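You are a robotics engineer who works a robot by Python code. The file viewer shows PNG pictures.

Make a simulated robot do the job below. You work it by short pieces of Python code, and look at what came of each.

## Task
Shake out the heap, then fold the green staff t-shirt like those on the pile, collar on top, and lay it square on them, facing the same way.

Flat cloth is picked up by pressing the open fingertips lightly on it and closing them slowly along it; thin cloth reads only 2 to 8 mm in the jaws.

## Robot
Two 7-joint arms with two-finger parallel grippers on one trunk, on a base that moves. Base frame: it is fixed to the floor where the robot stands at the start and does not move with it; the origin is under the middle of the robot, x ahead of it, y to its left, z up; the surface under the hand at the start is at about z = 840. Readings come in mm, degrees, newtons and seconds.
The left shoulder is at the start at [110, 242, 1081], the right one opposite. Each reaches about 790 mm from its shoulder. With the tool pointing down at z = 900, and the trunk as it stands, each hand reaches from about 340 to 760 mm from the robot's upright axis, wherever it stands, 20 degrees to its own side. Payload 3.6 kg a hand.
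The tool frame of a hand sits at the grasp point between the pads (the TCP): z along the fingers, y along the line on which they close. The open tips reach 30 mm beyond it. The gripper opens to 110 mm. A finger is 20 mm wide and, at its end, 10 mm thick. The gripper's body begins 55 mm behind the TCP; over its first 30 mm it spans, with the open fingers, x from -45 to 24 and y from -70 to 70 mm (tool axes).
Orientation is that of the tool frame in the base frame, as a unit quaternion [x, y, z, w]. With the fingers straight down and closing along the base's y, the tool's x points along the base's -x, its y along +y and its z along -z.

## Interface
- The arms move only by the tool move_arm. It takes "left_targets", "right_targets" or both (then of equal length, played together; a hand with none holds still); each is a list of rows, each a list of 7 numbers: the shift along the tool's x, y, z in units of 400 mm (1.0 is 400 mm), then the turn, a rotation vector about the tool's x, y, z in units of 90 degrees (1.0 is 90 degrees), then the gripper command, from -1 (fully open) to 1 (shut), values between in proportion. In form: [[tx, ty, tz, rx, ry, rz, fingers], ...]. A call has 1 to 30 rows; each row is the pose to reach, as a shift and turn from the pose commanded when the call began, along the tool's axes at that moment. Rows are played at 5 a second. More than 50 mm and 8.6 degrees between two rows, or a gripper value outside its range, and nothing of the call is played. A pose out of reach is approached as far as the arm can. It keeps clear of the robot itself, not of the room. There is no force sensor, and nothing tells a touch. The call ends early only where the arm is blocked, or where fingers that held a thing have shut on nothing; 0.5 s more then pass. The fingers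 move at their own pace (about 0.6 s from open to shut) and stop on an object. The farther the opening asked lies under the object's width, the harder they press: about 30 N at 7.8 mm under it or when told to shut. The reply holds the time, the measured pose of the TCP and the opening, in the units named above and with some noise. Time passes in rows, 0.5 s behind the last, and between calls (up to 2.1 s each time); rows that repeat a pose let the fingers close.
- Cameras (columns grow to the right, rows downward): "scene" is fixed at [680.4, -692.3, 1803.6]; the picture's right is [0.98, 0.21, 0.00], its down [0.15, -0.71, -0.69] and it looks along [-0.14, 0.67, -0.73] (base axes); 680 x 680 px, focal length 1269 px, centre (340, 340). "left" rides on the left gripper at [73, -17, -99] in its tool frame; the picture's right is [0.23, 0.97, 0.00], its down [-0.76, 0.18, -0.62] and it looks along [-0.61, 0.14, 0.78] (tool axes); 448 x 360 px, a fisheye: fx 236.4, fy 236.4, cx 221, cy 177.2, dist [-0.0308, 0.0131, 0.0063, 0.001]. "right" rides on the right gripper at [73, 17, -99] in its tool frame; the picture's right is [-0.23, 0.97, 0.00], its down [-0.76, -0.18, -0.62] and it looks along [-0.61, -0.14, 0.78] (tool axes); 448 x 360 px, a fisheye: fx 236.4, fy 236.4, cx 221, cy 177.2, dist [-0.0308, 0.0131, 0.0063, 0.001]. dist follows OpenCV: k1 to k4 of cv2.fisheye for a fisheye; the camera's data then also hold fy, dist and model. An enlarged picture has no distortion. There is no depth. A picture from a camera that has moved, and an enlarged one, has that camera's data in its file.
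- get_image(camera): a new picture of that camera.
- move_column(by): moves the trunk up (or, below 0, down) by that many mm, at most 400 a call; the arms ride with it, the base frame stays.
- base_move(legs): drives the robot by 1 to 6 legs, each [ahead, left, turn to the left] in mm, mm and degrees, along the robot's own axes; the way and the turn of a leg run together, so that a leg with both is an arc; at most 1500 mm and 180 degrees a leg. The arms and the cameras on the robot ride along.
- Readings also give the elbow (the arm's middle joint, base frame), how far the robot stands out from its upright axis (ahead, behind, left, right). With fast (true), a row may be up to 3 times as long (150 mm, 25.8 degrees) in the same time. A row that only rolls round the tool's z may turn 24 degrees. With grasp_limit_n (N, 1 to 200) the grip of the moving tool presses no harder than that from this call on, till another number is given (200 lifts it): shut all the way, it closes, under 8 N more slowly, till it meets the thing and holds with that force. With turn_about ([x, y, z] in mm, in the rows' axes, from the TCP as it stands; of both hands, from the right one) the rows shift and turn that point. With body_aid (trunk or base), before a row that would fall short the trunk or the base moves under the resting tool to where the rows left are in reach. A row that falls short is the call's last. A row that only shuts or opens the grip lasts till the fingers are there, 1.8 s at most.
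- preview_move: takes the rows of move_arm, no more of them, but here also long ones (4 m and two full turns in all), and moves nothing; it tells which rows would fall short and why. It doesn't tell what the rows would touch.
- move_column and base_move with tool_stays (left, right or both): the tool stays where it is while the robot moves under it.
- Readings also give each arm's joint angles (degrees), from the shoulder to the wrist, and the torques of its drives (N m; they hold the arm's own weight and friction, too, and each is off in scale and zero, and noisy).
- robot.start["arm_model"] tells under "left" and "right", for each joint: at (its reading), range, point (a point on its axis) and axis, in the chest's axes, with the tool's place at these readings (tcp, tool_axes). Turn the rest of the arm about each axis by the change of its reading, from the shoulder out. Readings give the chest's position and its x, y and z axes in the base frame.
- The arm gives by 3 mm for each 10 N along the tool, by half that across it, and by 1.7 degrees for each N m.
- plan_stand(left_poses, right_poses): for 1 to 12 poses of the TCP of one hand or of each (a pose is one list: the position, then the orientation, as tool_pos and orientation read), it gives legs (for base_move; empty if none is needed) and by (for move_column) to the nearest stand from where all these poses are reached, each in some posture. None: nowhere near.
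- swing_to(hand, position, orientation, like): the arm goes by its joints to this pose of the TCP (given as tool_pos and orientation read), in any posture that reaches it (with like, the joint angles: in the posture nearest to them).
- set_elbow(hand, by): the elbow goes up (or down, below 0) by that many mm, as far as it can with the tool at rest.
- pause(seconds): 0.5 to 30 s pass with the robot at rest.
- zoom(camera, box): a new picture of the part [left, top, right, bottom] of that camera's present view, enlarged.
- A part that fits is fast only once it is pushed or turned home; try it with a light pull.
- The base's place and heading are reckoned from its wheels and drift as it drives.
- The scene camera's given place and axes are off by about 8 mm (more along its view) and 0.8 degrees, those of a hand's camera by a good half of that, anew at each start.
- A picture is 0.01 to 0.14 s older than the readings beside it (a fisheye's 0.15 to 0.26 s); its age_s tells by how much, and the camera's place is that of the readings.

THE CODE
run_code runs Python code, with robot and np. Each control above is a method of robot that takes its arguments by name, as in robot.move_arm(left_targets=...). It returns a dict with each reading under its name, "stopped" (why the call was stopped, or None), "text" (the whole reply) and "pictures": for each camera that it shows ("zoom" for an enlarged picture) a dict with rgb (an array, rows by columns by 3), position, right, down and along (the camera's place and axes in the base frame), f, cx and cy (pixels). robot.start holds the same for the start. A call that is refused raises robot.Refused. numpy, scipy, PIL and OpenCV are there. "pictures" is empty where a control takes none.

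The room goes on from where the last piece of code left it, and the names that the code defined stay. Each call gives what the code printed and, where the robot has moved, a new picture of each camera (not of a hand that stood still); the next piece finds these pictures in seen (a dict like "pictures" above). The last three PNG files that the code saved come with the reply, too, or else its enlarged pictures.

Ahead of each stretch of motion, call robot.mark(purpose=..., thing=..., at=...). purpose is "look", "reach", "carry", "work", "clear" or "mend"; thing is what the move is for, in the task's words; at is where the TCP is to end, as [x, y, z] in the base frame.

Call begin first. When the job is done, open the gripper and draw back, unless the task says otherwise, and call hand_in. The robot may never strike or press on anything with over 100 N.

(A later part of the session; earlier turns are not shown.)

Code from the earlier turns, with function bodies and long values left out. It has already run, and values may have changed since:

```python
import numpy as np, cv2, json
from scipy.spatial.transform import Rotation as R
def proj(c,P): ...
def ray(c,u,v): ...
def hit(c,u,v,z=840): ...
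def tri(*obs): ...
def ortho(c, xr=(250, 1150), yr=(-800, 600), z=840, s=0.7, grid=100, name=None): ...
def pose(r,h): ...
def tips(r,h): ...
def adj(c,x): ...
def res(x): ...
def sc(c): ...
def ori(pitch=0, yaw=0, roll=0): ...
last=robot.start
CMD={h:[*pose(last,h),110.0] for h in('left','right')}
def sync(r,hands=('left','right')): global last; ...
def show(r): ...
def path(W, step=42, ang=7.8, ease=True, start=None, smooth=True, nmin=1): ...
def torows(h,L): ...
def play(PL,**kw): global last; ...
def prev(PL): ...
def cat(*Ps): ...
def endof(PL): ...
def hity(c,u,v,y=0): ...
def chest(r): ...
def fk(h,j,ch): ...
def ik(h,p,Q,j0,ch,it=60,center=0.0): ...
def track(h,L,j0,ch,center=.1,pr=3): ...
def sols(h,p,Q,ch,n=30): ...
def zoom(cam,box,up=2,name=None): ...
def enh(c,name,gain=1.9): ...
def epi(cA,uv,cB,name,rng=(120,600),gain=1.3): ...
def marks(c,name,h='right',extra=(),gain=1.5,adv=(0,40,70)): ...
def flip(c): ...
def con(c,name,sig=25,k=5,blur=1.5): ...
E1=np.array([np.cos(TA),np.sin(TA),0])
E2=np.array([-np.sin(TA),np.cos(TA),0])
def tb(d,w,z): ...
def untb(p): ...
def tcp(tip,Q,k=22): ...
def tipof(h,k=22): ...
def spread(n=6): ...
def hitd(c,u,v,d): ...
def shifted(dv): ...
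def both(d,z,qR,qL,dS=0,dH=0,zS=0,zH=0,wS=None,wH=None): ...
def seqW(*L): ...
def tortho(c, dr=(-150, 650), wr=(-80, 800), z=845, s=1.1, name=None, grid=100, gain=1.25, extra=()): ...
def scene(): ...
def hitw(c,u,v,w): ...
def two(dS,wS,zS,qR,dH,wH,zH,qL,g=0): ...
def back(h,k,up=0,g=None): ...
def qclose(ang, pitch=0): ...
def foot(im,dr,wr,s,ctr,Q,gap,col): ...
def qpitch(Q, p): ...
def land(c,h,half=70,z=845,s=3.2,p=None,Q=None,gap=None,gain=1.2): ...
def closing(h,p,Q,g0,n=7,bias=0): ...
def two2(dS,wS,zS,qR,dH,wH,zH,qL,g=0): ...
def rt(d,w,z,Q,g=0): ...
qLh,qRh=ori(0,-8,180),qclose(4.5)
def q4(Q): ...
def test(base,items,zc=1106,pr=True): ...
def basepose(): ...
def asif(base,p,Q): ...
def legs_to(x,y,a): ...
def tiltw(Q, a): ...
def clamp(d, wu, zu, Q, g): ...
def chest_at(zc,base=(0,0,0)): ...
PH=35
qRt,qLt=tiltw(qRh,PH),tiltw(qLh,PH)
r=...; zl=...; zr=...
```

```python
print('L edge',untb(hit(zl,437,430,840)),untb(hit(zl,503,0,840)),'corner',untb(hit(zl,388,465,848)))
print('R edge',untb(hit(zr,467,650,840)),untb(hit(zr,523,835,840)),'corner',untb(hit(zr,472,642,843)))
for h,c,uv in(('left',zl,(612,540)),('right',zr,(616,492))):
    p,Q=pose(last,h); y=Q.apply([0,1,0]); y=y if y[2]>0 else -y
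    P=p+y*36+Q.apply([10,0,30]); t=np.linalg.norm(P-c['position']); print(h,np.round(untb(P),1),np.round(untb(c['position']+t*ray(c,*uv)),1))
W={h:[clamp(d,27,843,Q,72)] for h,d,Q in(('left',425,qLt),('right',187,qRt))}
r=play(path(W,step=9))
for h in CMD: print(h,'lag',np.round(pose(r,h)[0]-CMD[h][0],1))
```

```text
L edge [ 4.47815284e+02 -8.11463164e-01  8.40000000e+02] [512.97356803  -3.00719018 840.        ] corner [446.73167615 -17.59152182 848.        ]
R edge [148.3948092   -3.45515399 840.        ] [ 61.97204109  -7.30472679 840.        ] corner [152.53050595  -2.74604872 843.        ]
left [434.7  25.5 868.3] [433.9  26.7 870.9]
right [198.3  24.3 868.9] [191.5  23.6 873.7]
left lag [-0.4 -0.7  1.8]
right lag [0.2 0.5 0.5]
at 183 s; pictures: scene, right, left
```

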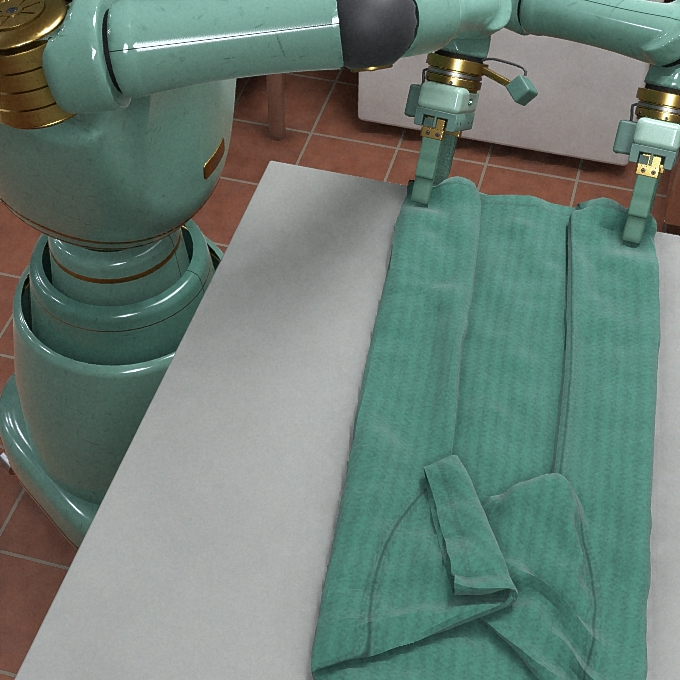

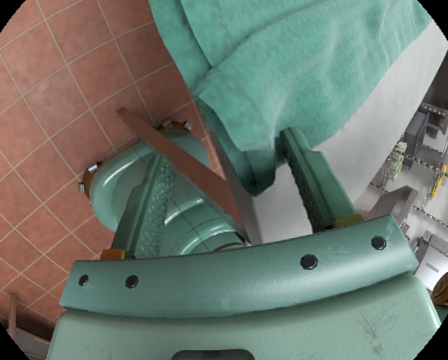

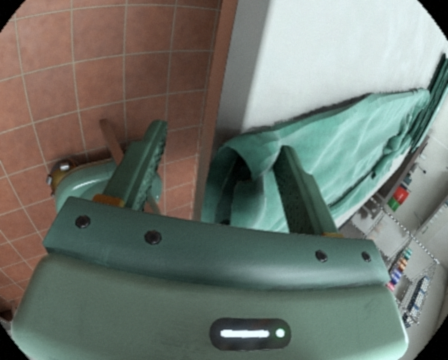

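```python
W={'left':[clamp(425,26,843,qLt,72),clamp(424,4,843,qLt,72)],'right':[clamp(187,26,841.5,qRt,72),clamp(186,4,841.5,qRt,72)]}
r=play(path(W,step=7))
for h in CMD: print(h,'lag',np.round(pose(r,h)[0]-CMD[h][0],1))
zr=zoom('right',[130,50,330,250],name='a.png'); zl=zoom('left',[130,50,330,250],name='b.png')
```

```text
left lag [-0.8 -1.3  1.8]
right lag [-0.   0.2  1.2]
at 185 s; pictures: scene, right, left, a.png, b.png
```

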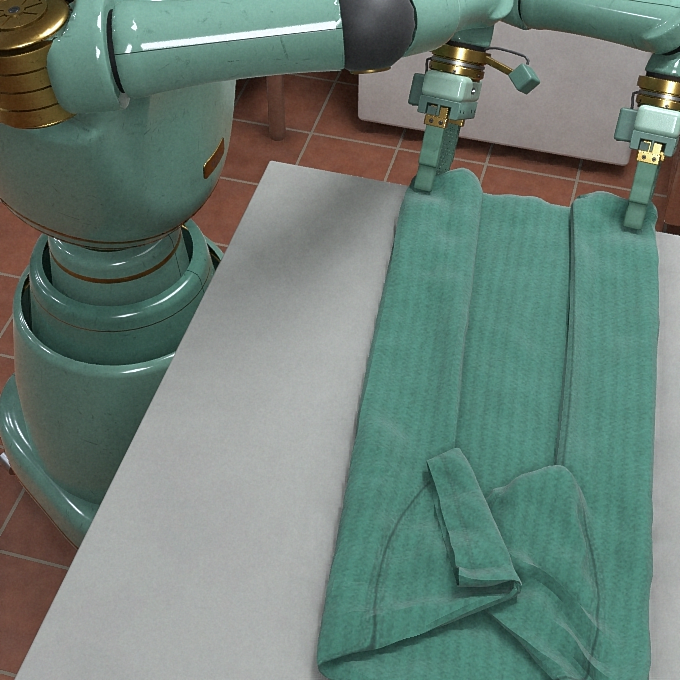

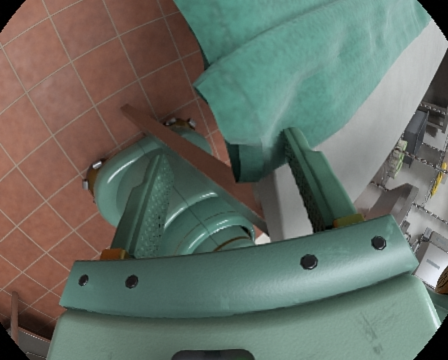

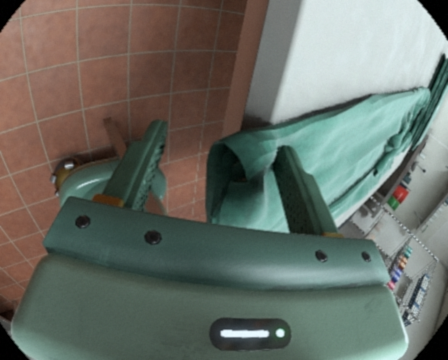

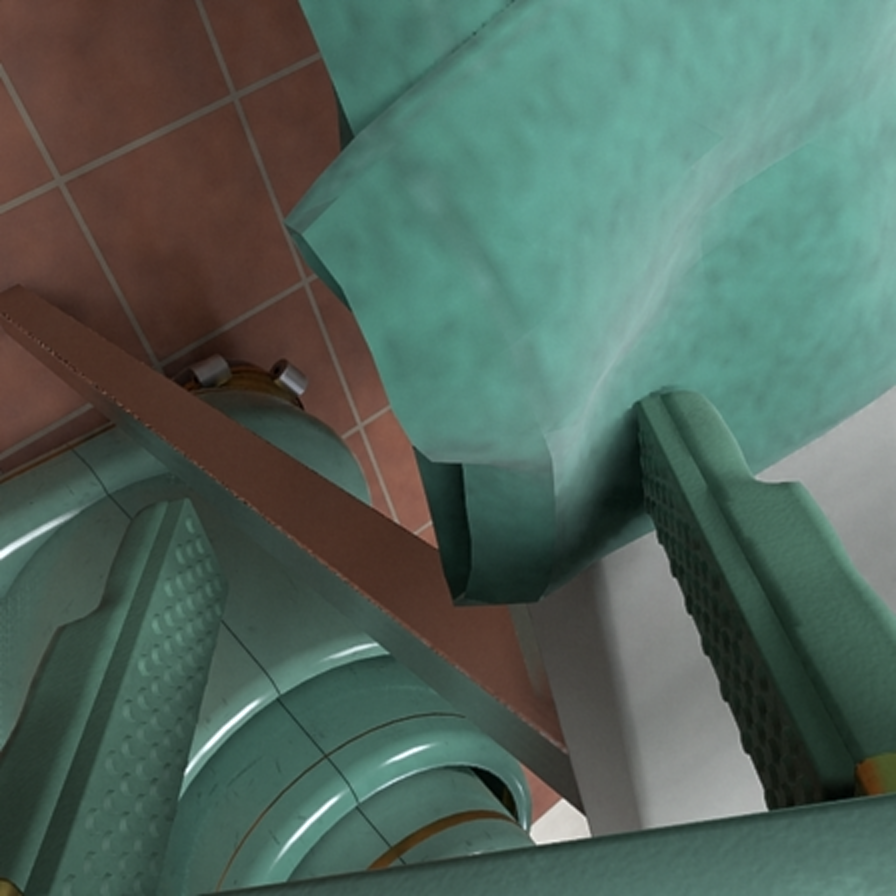

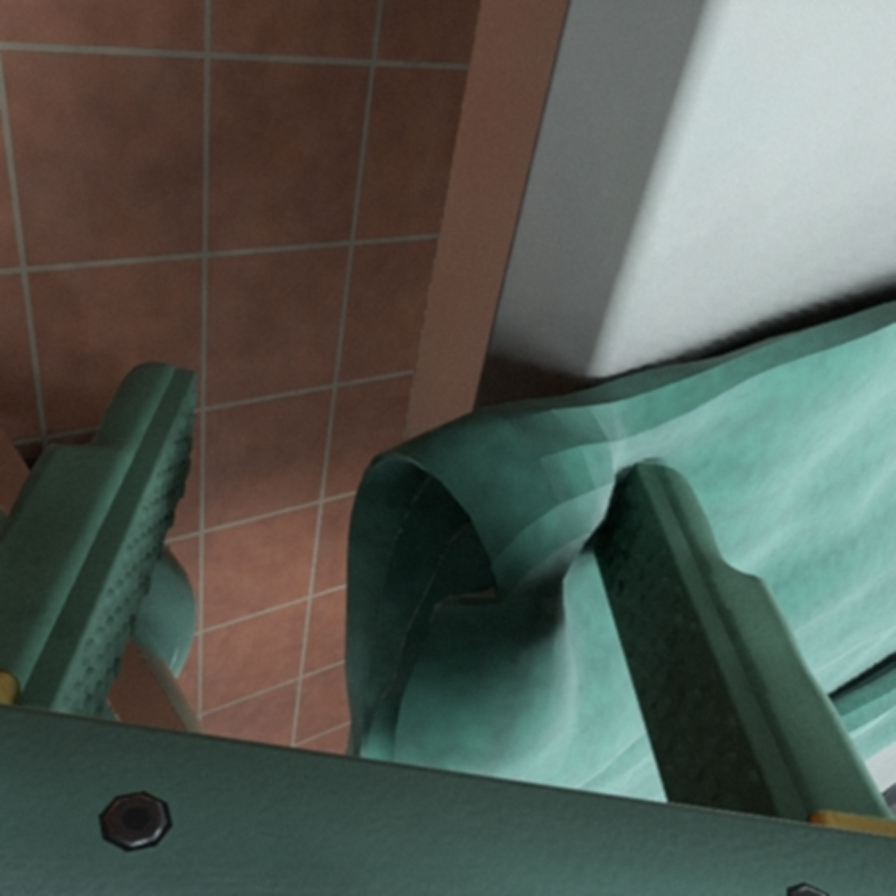

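```python
gs=[64,56,48,40,32,24,16,8,0,0]
PL={}
for h,d,Q,z0 in(('left',424,qLt,843.5),('right',186,qRt,842)):
    L=[]
    for g in gs:
        ge=max(g,5); k=np.clip((24-g)/24,0,1)
        p,_,_=clamp(d,4-3*k,z0+3.5*k,Q,ge); L.append((p,Q,g))
    PL[h]=L
r=play(PL); show(r)
for h in CMD: print(h,'lag',np.round(pose(r,h)[0]-CMD[h][0],1))
zr=zoom('right',[140,60,310,230],name='a.png'); zl=zoom('left',[140,60,310,230],name='b.png'); s=scene(); tortho(s,name='c.png');
```

```text
t 187.3 stopped: None base [125.6, 464.3, -7.9] chest [204.0, 449.9, 1106.7] trunk [-219.0, 544.0] out [760.0, 310.0, 320.0, 310.0]
  left [781.2 408.3 871.3] z [-0.08 -0.57 -0.82] y [-0.11 -0.81  0.57] gap 6.7 j [75.9, 3.4, -33.6, 49.1, 98.3, -108.1, -118.6] el [542.0, 648.9, 980.0]
  right [543.  422.4 868.9] z [-0.08 -0.57 -0.82] y [-0.11 -0.81  0.58] gap 7.8 j [114.1, -15.5, -116.2, 80.6, -115.8, 122.4, 47.4] el [492.1, 275.3, 1145.1]
left lag [0.4 2.1 1.2]
right lag [-0.3  1.7  0.3]
at 188 s; pictures: scene, right, left, a.png, b.png, c.png
```

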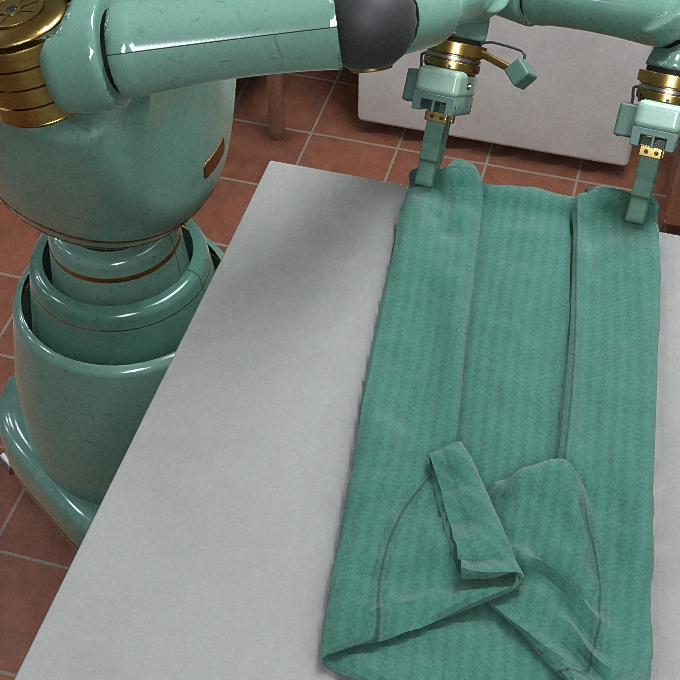

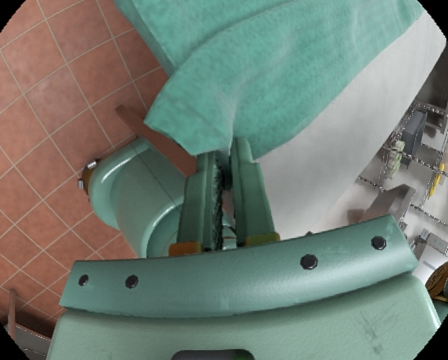

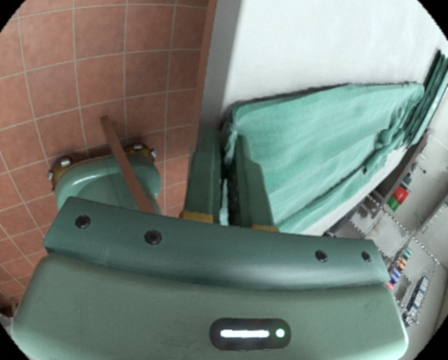

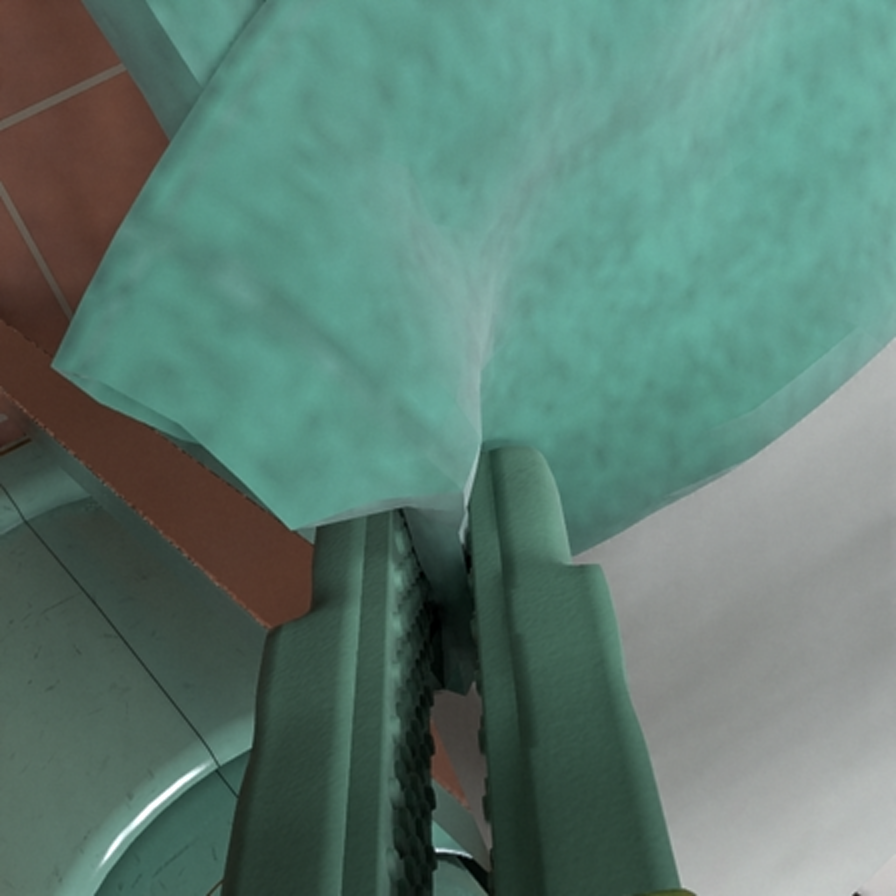

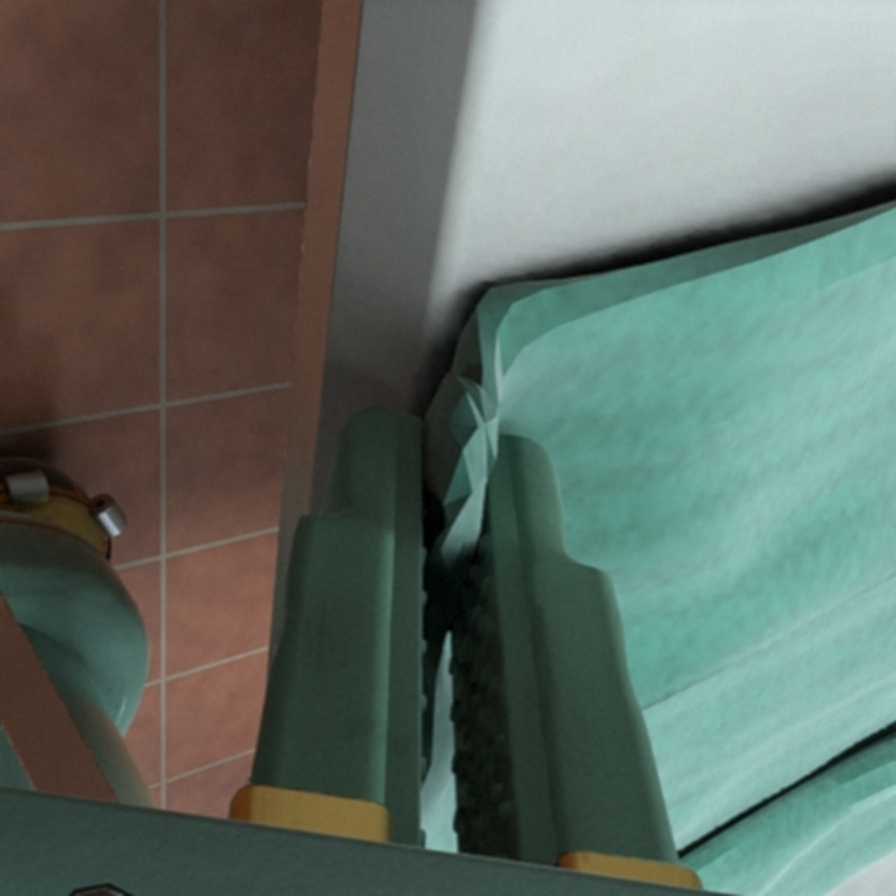

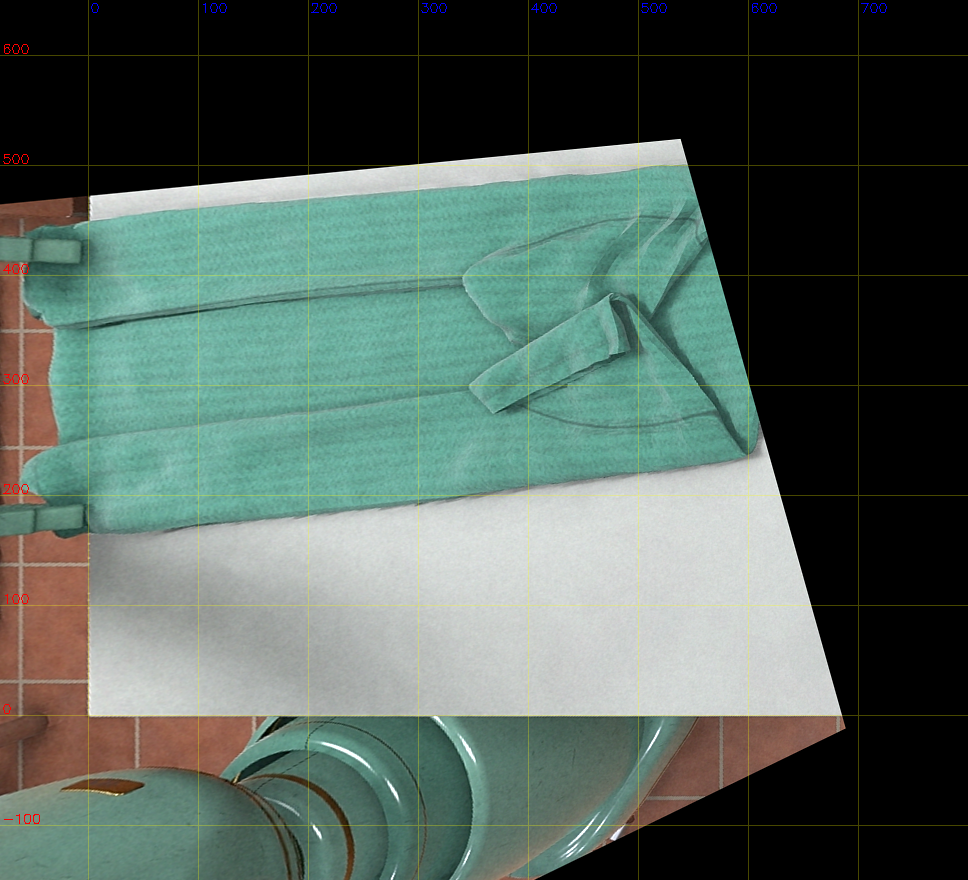

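```python
def tw(Q,a): return tiltw(Q,a) if abs(a)>1e-6 else Q
def hp(h,d,w,z,tilt,pitch,g=0,k=25):
    Q=qpitch(tw(qLh if h=='left' else qRh,tilt),pitch); return (tcp(tb(d,w,z),Q,k),Q,g)
for h in CMD: print(h,untb(tipof(h,25)))
W={'left':[hp('left',423,2,880,35,0),hp('left',427,40,985,30,10),hp('left',431,80,1088,18,20)],
   'right':[hp('right',185,2,880,35,0),hp('right',190,52,998,30,0),hp('right',195,105,1112,18,0)]}
PL1=path(W,step=26); prev(PL1)
for b in((90,60,-8),(90,30,-8)):
    W2={'left':[hp('left',447,215,1085,5,20),hp('left',458,320,975,0,22),hp('left',468,410,880,-5,25)],
        'right':[hp('right',211,240,1108,5,0),hp('right',224,355,990,0,0),hp('right',236,460,880,-5,0)]}
    W2={h:[(*asif(b,p,Q),g) for p,Q,g in L] for h,L in W2.items()}
    print(b); prev(path(W2))
```

```text
left [424.38568626  -3.90060864 849.66181913]
right [186.38568626  -3.90060864 848.16181913]
13 rows: every row is in reach
(90, 60, -8)
17 rows: right hand would fall short: row 5, 6, 7, 8, 9 (row 5: joint 2 at its end (1 is at the shoulder); short by 11.0 mm and 1.0 degrees; another posture of the arm reaches the last pose; with body_aid the robot looks for a place from which the rows are in reach)
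(90, 30, -8)
18 rows: right hand would fall short: row 5, 6, 7, 8, 9, 10 (row 5: joint 2, 6 at its end (1 is at the shoulder); short by 31.0 mm and 2.0 degrees; another posture of the arm reaches the last pose; with body_aid the robot looks for a place from which the rows are in reach)
at 188 s; pictures: scene
```

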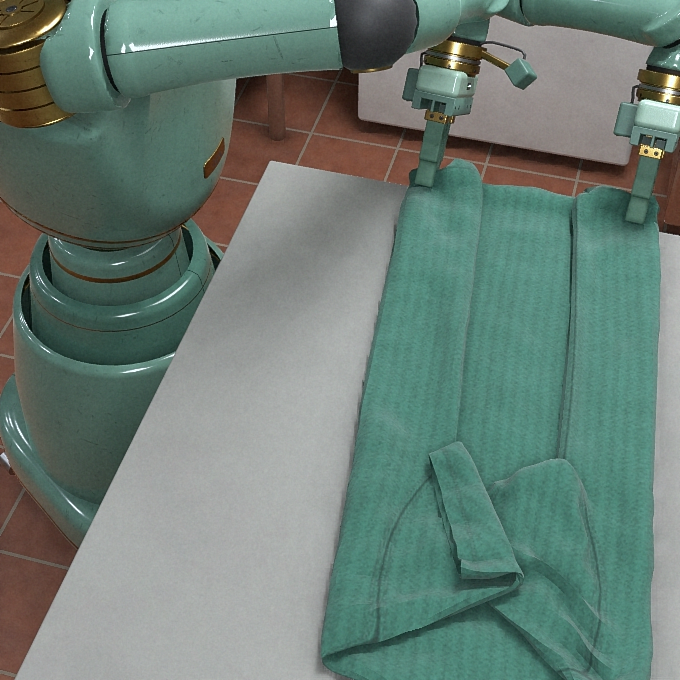

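```python
robot.mark(purpose='work',thing='green staff t-shirt, fold the hem up to the shoulders',at=list(map(float,np.round(tb(468,410,900)))))
r=play(PL1); show(r); s=scene(); tortho(s,name='a.png');
```

```text
t 190.7 stopped: None base [125.6, 464.2, -8.0] chest [204.5, 449.4, 1106.3] trunk [-219.0, 544.0] out [720.0, 310.0, 300.0, 370.0]
  left [ 772.8  315.6 1110.3] z [ 0.29 -0.33 -0.9 ] y [-0.23 -0.94  0.27] gap 6.2 j [107.3, -11.9, -42.4, 40.6, 92.0, -118.1, -100.1] el [540.9, 561.9, 1145.2]
  right [ 544.9  304.2 1136. ] z [-0.04 -0.3  -0.95] y [-0.13 -0.94  0.31] gap 4.2 j [146.2, 17.1, -103.2, 94.9, -104.3, 133.5, 22.3] el [407.1, 112.1, 1305.9]
at 191 s; pictures: scene, right, left, a.png
```

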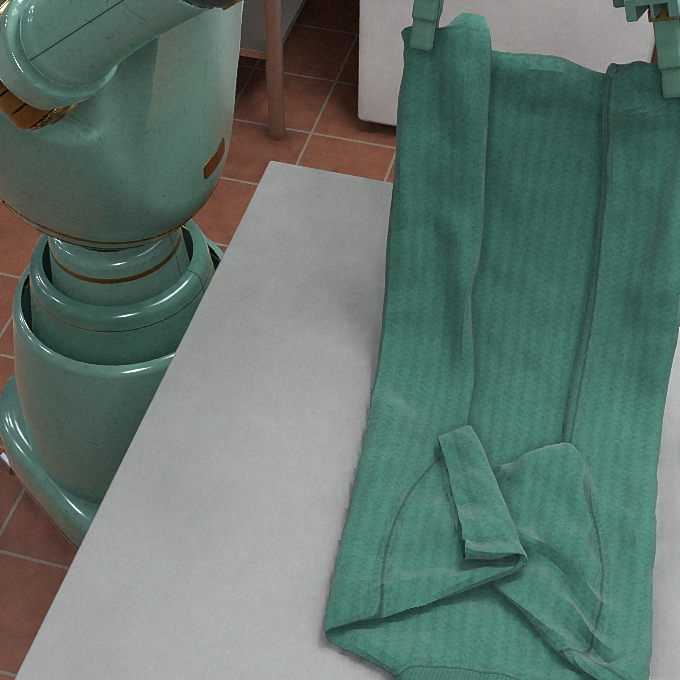

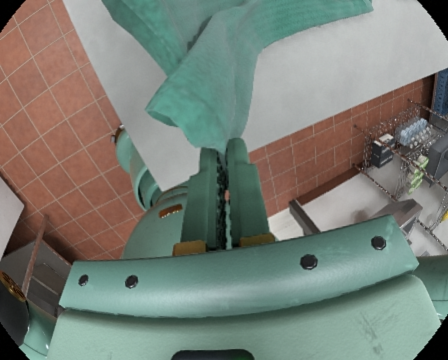

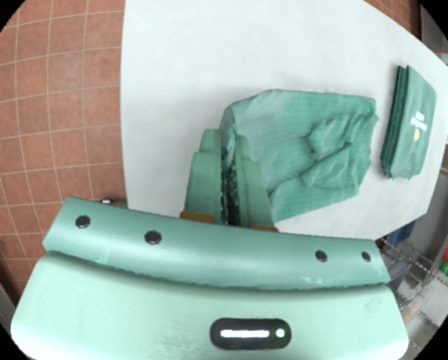

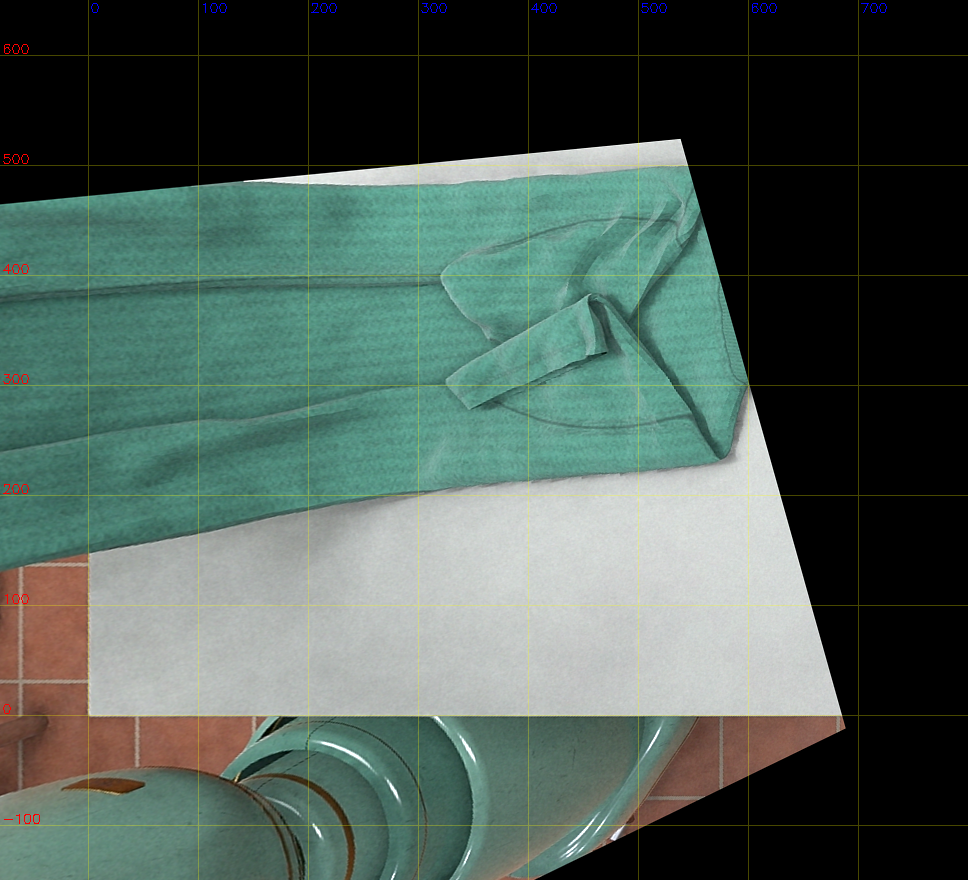

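```python
zl=zoom('left',[290,60,430,210]); tortho(zl,dr=(180,560),wr=(380,760),z=850,s=2.2,grid=50,gain=1,name='a.png')
for b in((89,-115,-8),(89,-90,-8)):
    W2={'left':[hp('left',445,290,1085,20,20),hp('left',462,395,985,0,20),hp('left',478,499,885,-18,20)],
        'right':[hp('right',210,325,1108,-22,0),hp('right',228,440,995,-22,0),hp('right',246,550,885,-22,0)]}
    W2={h:[(*asif(b,p,Q),g) for p,Q,g in L] for h,L in W2.items()}
    print(b); prev(path(W2))
W={'left':[hp('left',438,98,1090,24,22)],'right':[hp('right',203,133,1114,-22,0)]}
PL=path(W,step=20); prev(PL);
```

```text
(89, -115, -8)
19 rows: right hand would fall short: row 9, 10 (row 9: joint 2 at its end (1 is at the shoulder); short by 30.0 mm and 5.0 degrees; another posture of the arm reaches the last pose; with body_aid the robot looks for a place from which the rows are in reach)
(89, -90, -8)
18 rows: every row is in reach
7 rows: every row is in reach
at 191 s; pictures: scene, a.png
```

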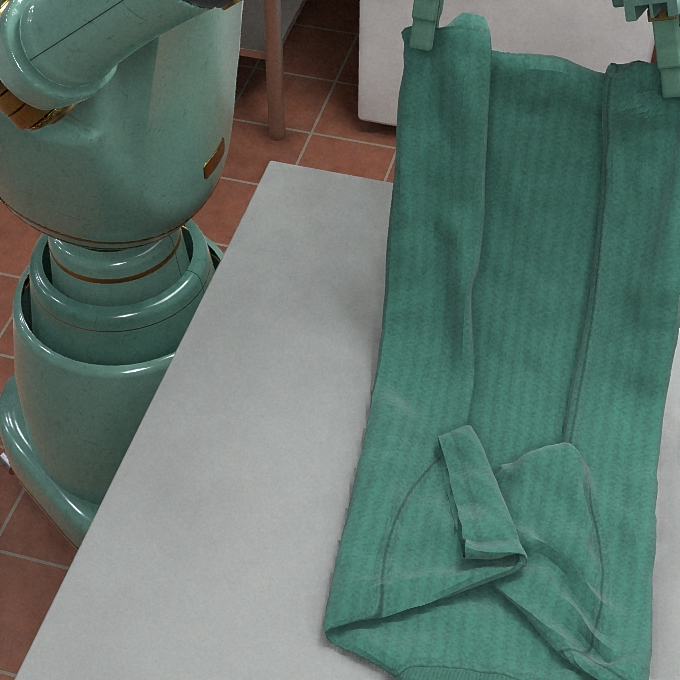

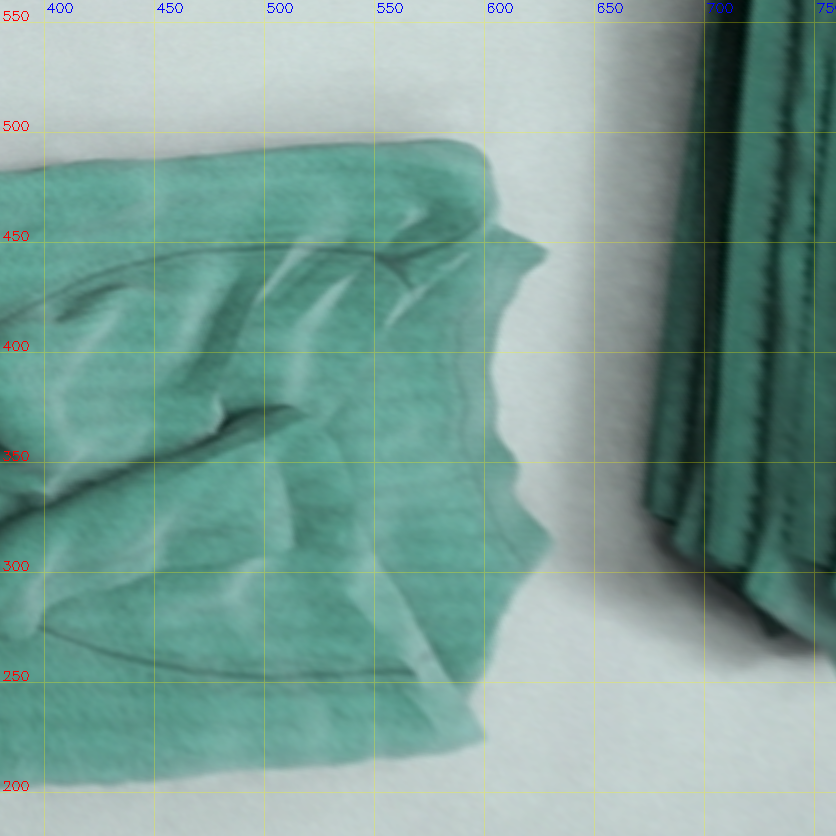

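```python
r=play(PL)
def leg_along(dw,dd=0):
    b0,R0=basepose(); v=R0.inv().apply(-E2*dw+E1*dd); return [[float(v[0]),float(v[1]),0.0]]
r=robot.base_move(legs=leg_along(190,-3)); sync(r); show(r)
if not r['stopped']:
    rest=r['robot x, y, heading'][1]-(-85)
    r=robot.base_move(legs=leg_along(rest),tool_stays='both'); sync(r); show(r)
for h in CMD: CMD[h][2]=0; print(h,np.round(untb(tipof(h,25))))
s=scene(); tortho(s,name='a.png');
```

```text
t 195.0 stopped: None base [107.2, 267.7, -7.8] chest [189.0, 254.7, 1106.1] trunk [-220.0, 543.0] out [730.0, 310.0, 310.0, 510.0]
  left [ 763.5  105.3 1111.8] z [ 0.28 -0.42 -0.86] y [-0.27 -0.9   0.35] gap 6.2 j [106.8, -12.4, -40.7, 38.9, 89.6, -110.4, -106.6] el [524.9, 365.0, 1142.9]
  right [ 533.3   64.7 1137.2] z [ 0.05  0.37 -0.93] y [-0.13 -0.92 -0.37] gap 4.2 j [127.5, 45.6, -80.8, 105.9, -91.5, 109.1, 32.7] el [359.7, -217.9, 1204.8]
t 203.0 stopped: None base [83.2, -89.5, -8.0] chest [167.2, -99.0, 1106.0] trunk [-219.0, 544.0] out [700.0, 310.0, 480.0, 310.0]
  left [ 762.6  105.2 1111.6] z [ 0.29 -0.42 -0.86] y [-0.27 -0.9   0.35] gap 6.2 j [93.2, 33.3, -30.0, 71.8, 123.1, -137.5, -105.5] el [506.1, 259.0, 1080.0]
  right [ 533.1   63.9 1136.7] z [ 0.05  0.37 -0.93] y [-0.13 -0.92 -0.37] gap 4.2 j [129.9, -15.2, -80.5, 63.0, -94.7, 97.6, 53.4] el [425.1, -268.0, 1238.1]
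left [ 434.  293. 1090.]
right [ 200.  329. 1113.]
at 203 s; pictures: scene, right, left, a.png
```

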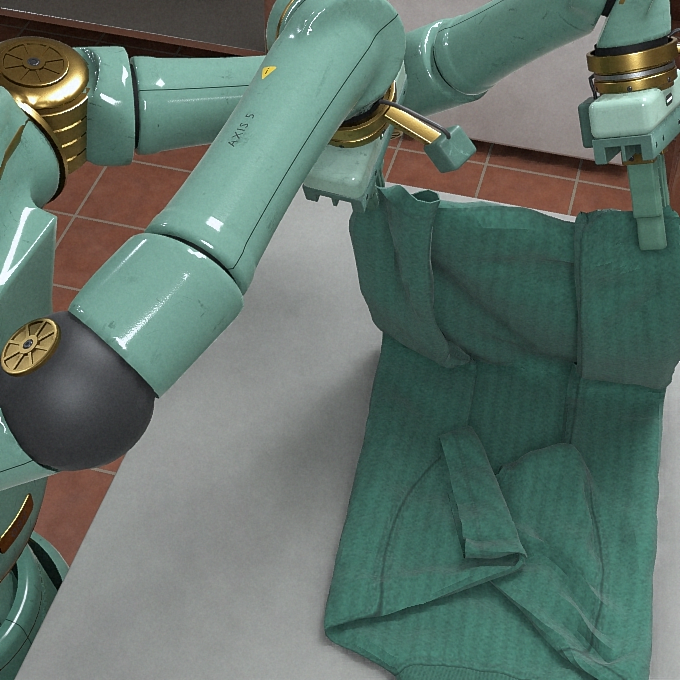

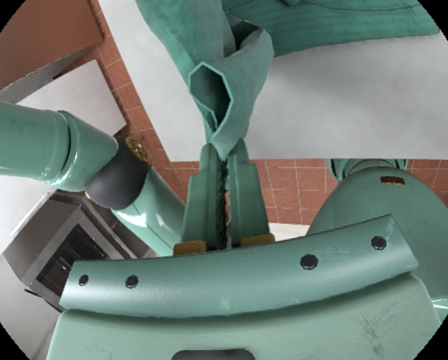

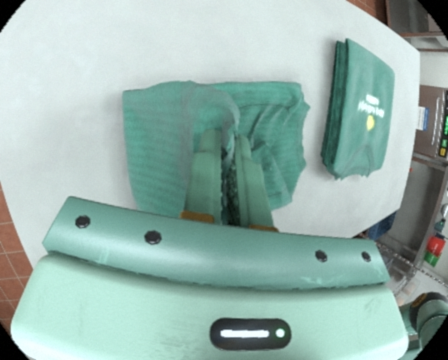

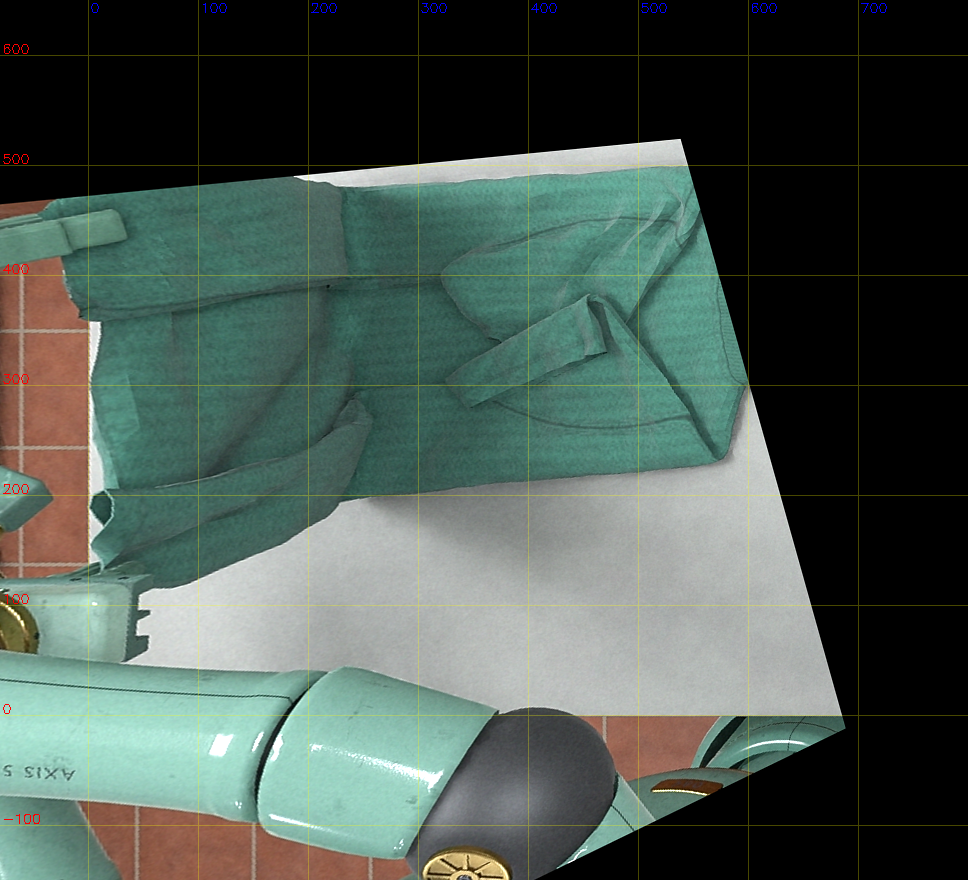

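```python
show(last)
zl=zoom('left',[100,50,400,230]); tortho(zl,dr=(150,560),wr=(100,760),z=850,s=1.5,grid=50,gain=1,name='a.png')
zr=zoom('right',[150,20,300,200],name='b.png')
zs=zoom('scene',[320,150,680,450]); enh(zs,'c.png',1.5)
```

```text
t 203.0 stopped: None base [83.2, -89.5, -8.0] chest [167.2, -99.0, 1106.0] trunk [-219.0, 544.0] out [700.0, 310.0, 480.0, 310.0]
  left [ 762.6  105.2 1111.6] z [ 0.29 -0.42 -0.86] y [-0.27 -0.9   0.35] gap 6.2 j [93.2, 33.3, -30.0, 71.8, 123.1, -137.5, -105.5] el [506.1, 259.0, 1080.0]
  right [ 533.1   63.9 1136.7] z [ 0.05  0.37 -0.93] y [-0.13 -0.92 -0.37] gap 4.2 j [129.9, -15.2, -80.5, 63.0, -94.7, 97.6, 53.4] el [425.1, -268.0, 1238.1]
at 203 s; pictures: a.png, b.png, c.png
```

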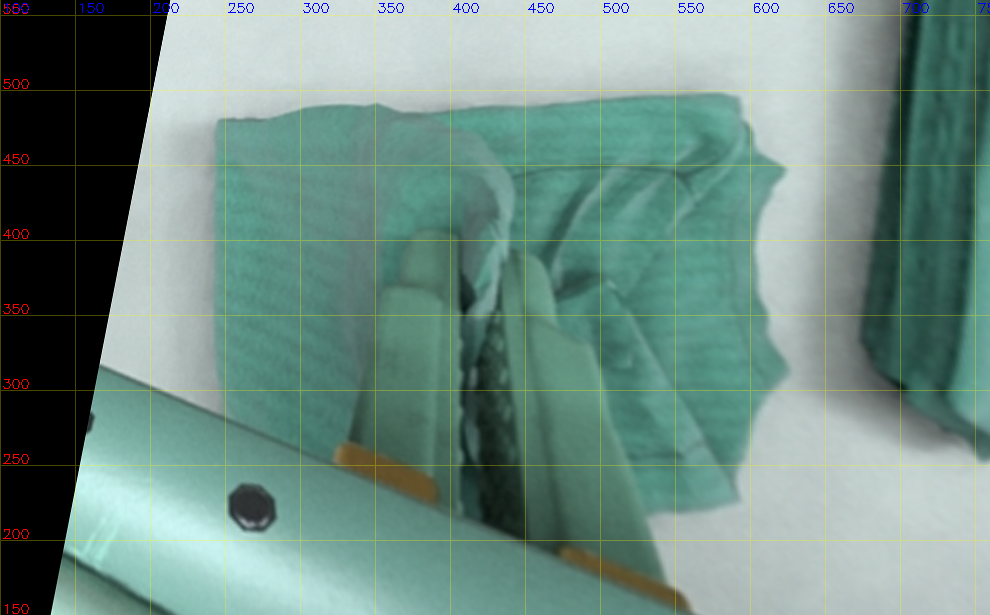

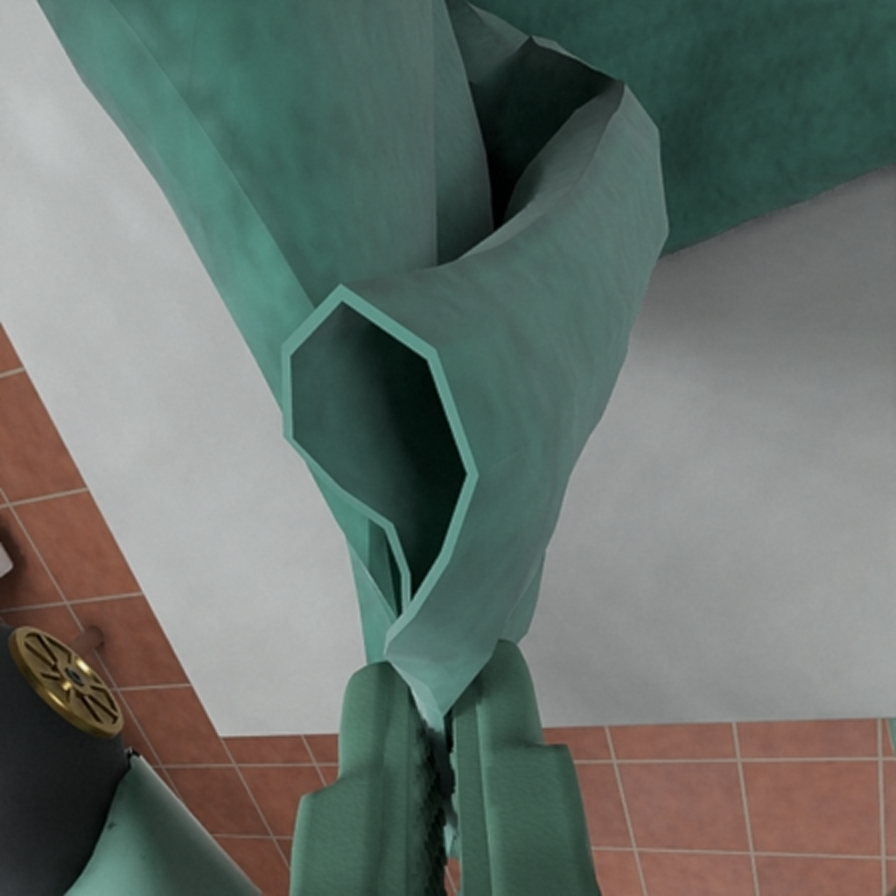

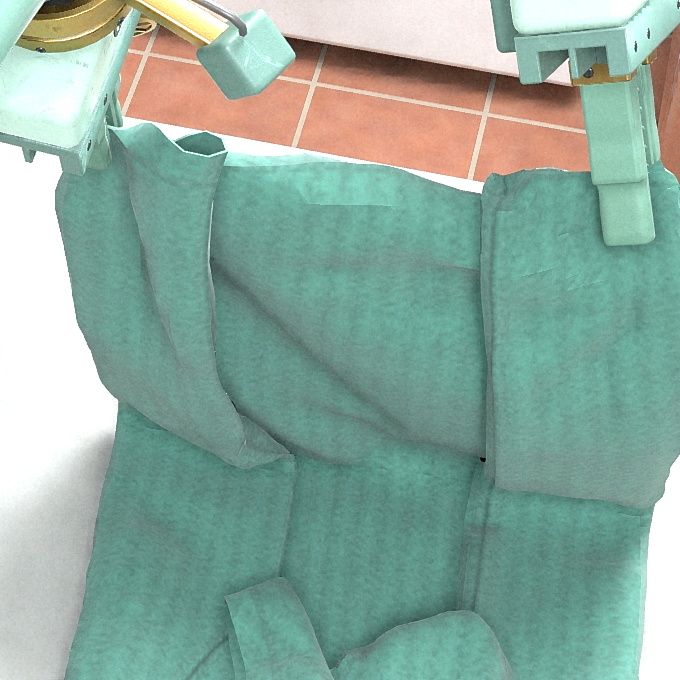

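```python
W={'left':[hp('left',452,385,1012,6,22),hp('left',470,470,930,-10,22),hp('left',478,512,884,-20,22)],
   'right':[hp('right',219,420,1030,-22,0),hp('right',237,500,940,-26,0),hp('right',246,540,886,-30,0)]}
PL=path(W,step=24); rr=prev(PL)
if 'every row' in rr['text']:
    r=play(PL); show(r); s=scene(); tortho(s,name='a.png'); zr=zoom('right',[110,0,350,240],name='b.png'); zl=zoom('left',[110,10,340,240],name='c.png')
```

```text
15 rows: every row is in reach
t 206.9 stopped: None base [83.2, -89.5, -8.0] chest [167.2, -98.8, 1106.1] trunk [-219.0, 544.0] out [760.0, 310.0, 310.0, 420.0]
  left [ 791.5 -133.6  905.9] z [ 0.4   0.32 -0.86] y [ 0.01 -0.94 -0.34] gap 5.9 j [94.0, -15.1, -64.4, 25.3, 65.4, -109.1, -104.3] el [494.0, -7.1, 1066.9]
  right [ 566.3 -152.1  907.7] z [ 0.07  0.49 -0.87] y [-0.12 -0.86 -0.5 ] gap 4.2 j [98.9, 28.7, -90.0, 105.0, -106.0, 70.6, 54.8] el [419.8, -503.0, 1079.9]
at 207 s; pictures: scene, right, left, a.png, b.png, c.png
```

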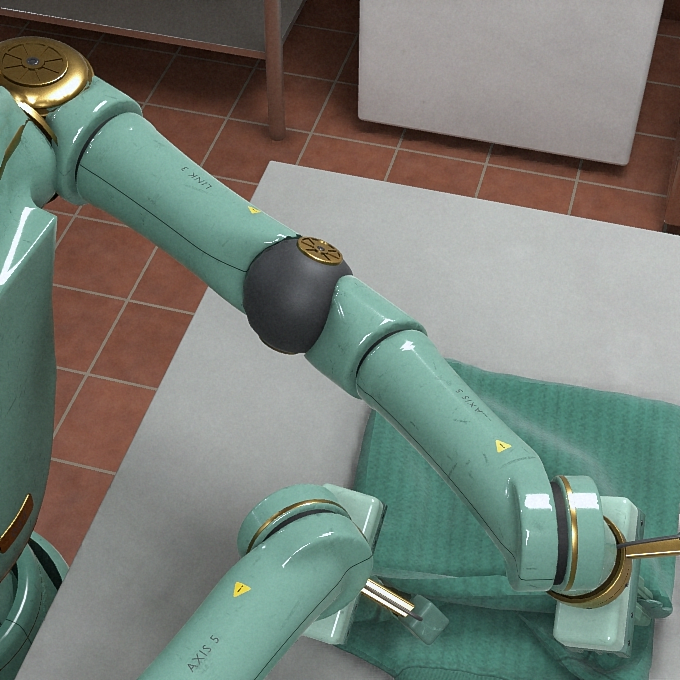

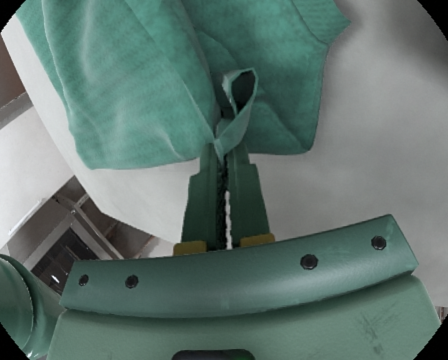

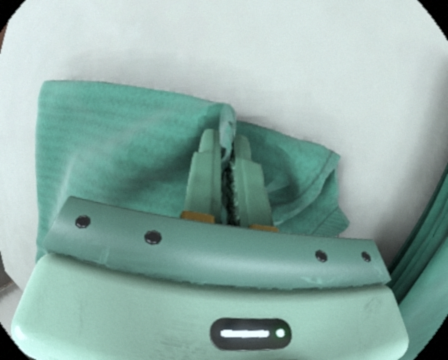

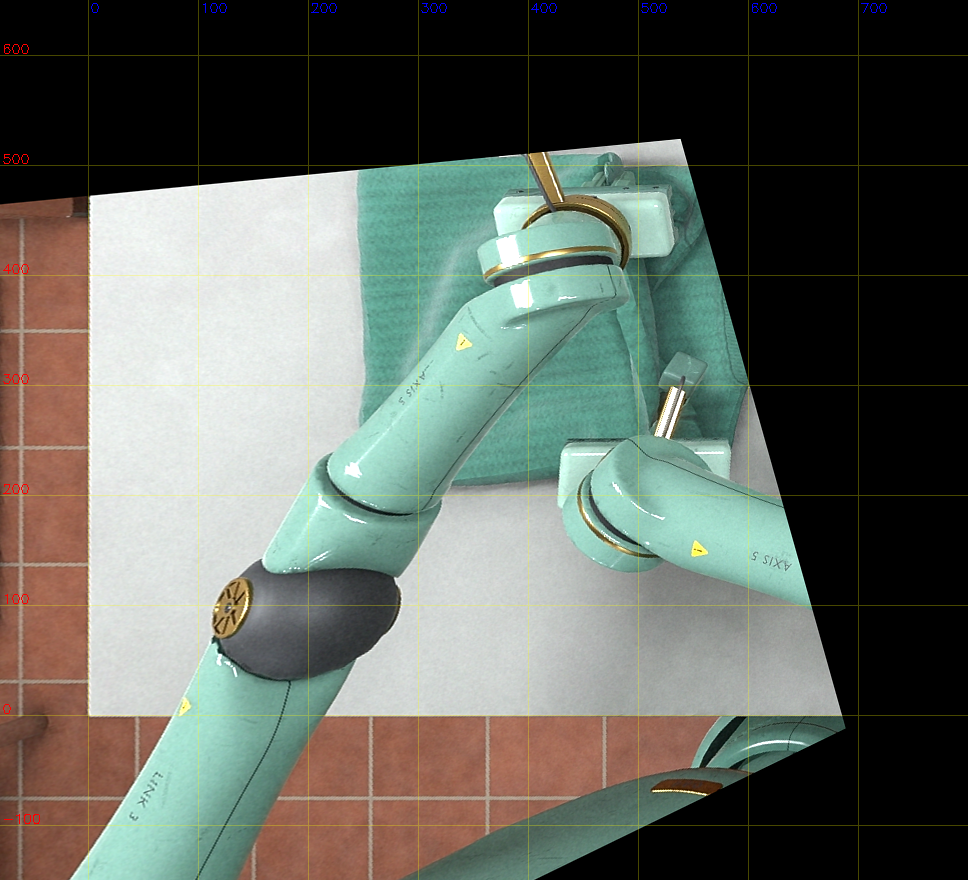

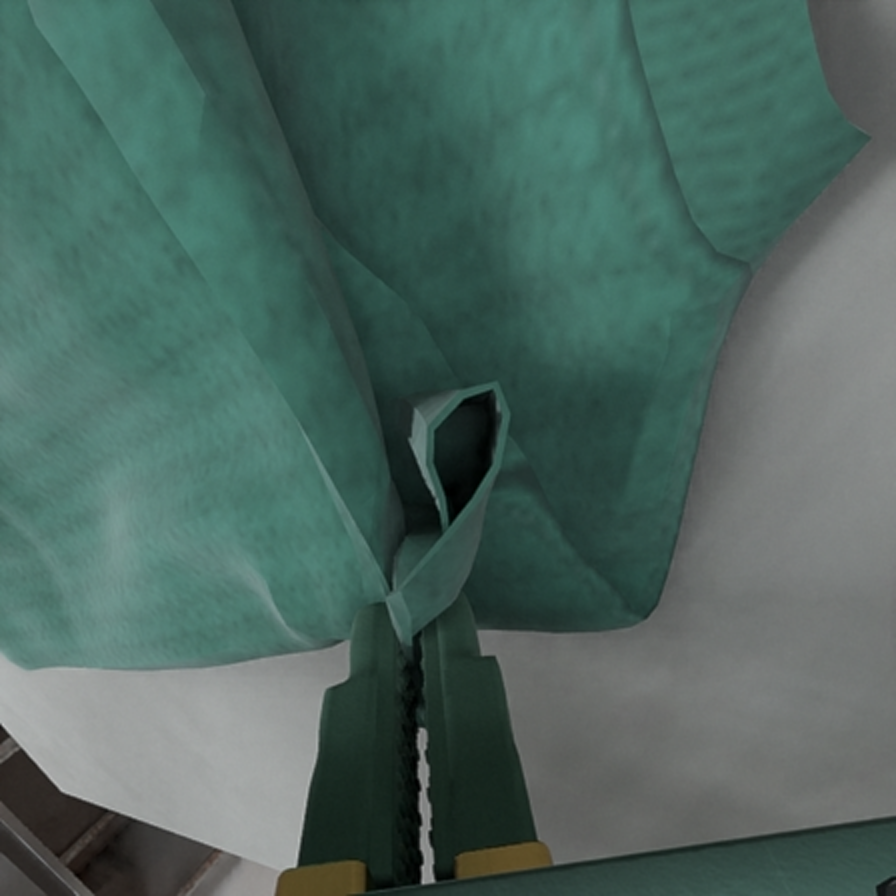

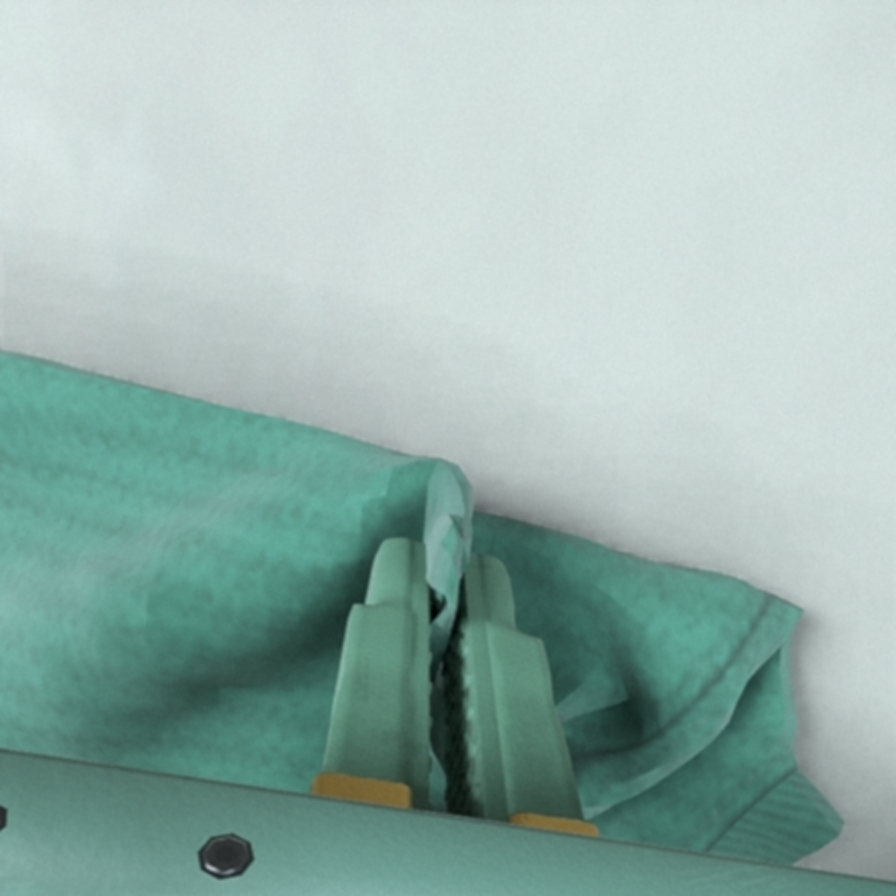

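```python
W={'left':[hp('left',473,536,876,-14,27)],'right':[hp('right',247,564,876,-32,0)]}
PL=path(W,step=9); rr=prev(PL)
if 'every row' in rr['text']:
    r=play(PL); show(r); s=scene(); tortho(s,name='a.png'); zr=zoom('right',[110,0,350,240],name='b.png'); zl=zoom('left',[110,10,340,240],name='c.png')
```

```text
4 rows: every row is in reach
t 208.2 stopped: None base [83.2, -89.5, -8.0] chest [167.1, -99.1, 1106.1] trunk [-219.0, 544.0] out [740.0, 310.0, 300.0, 450.0]
  left [ 782.4 -155.7  897.1] z [ 0.47  0.21 -0.86] y [-0.02 -0.97 -0.25] gap 5.9 j [89.1, -9.6, -64.2, 41.4, 64.5, -109.5, -97.5] el [501.9, 20.0, 1040.0]
  right [ 565.1 -176.5  896.8] z [ 0.07  0.52 -0.85] y [-0.12 -0.84 -0.53] gap 4.2 j [96.4, 33.6, -89.4, 106.7, -104.9, 68.3, 51.4] el [404.2, -525.1, 1069.1]
at 209 s; pictures: scene, right, left, a.png, b.png, c.png
```

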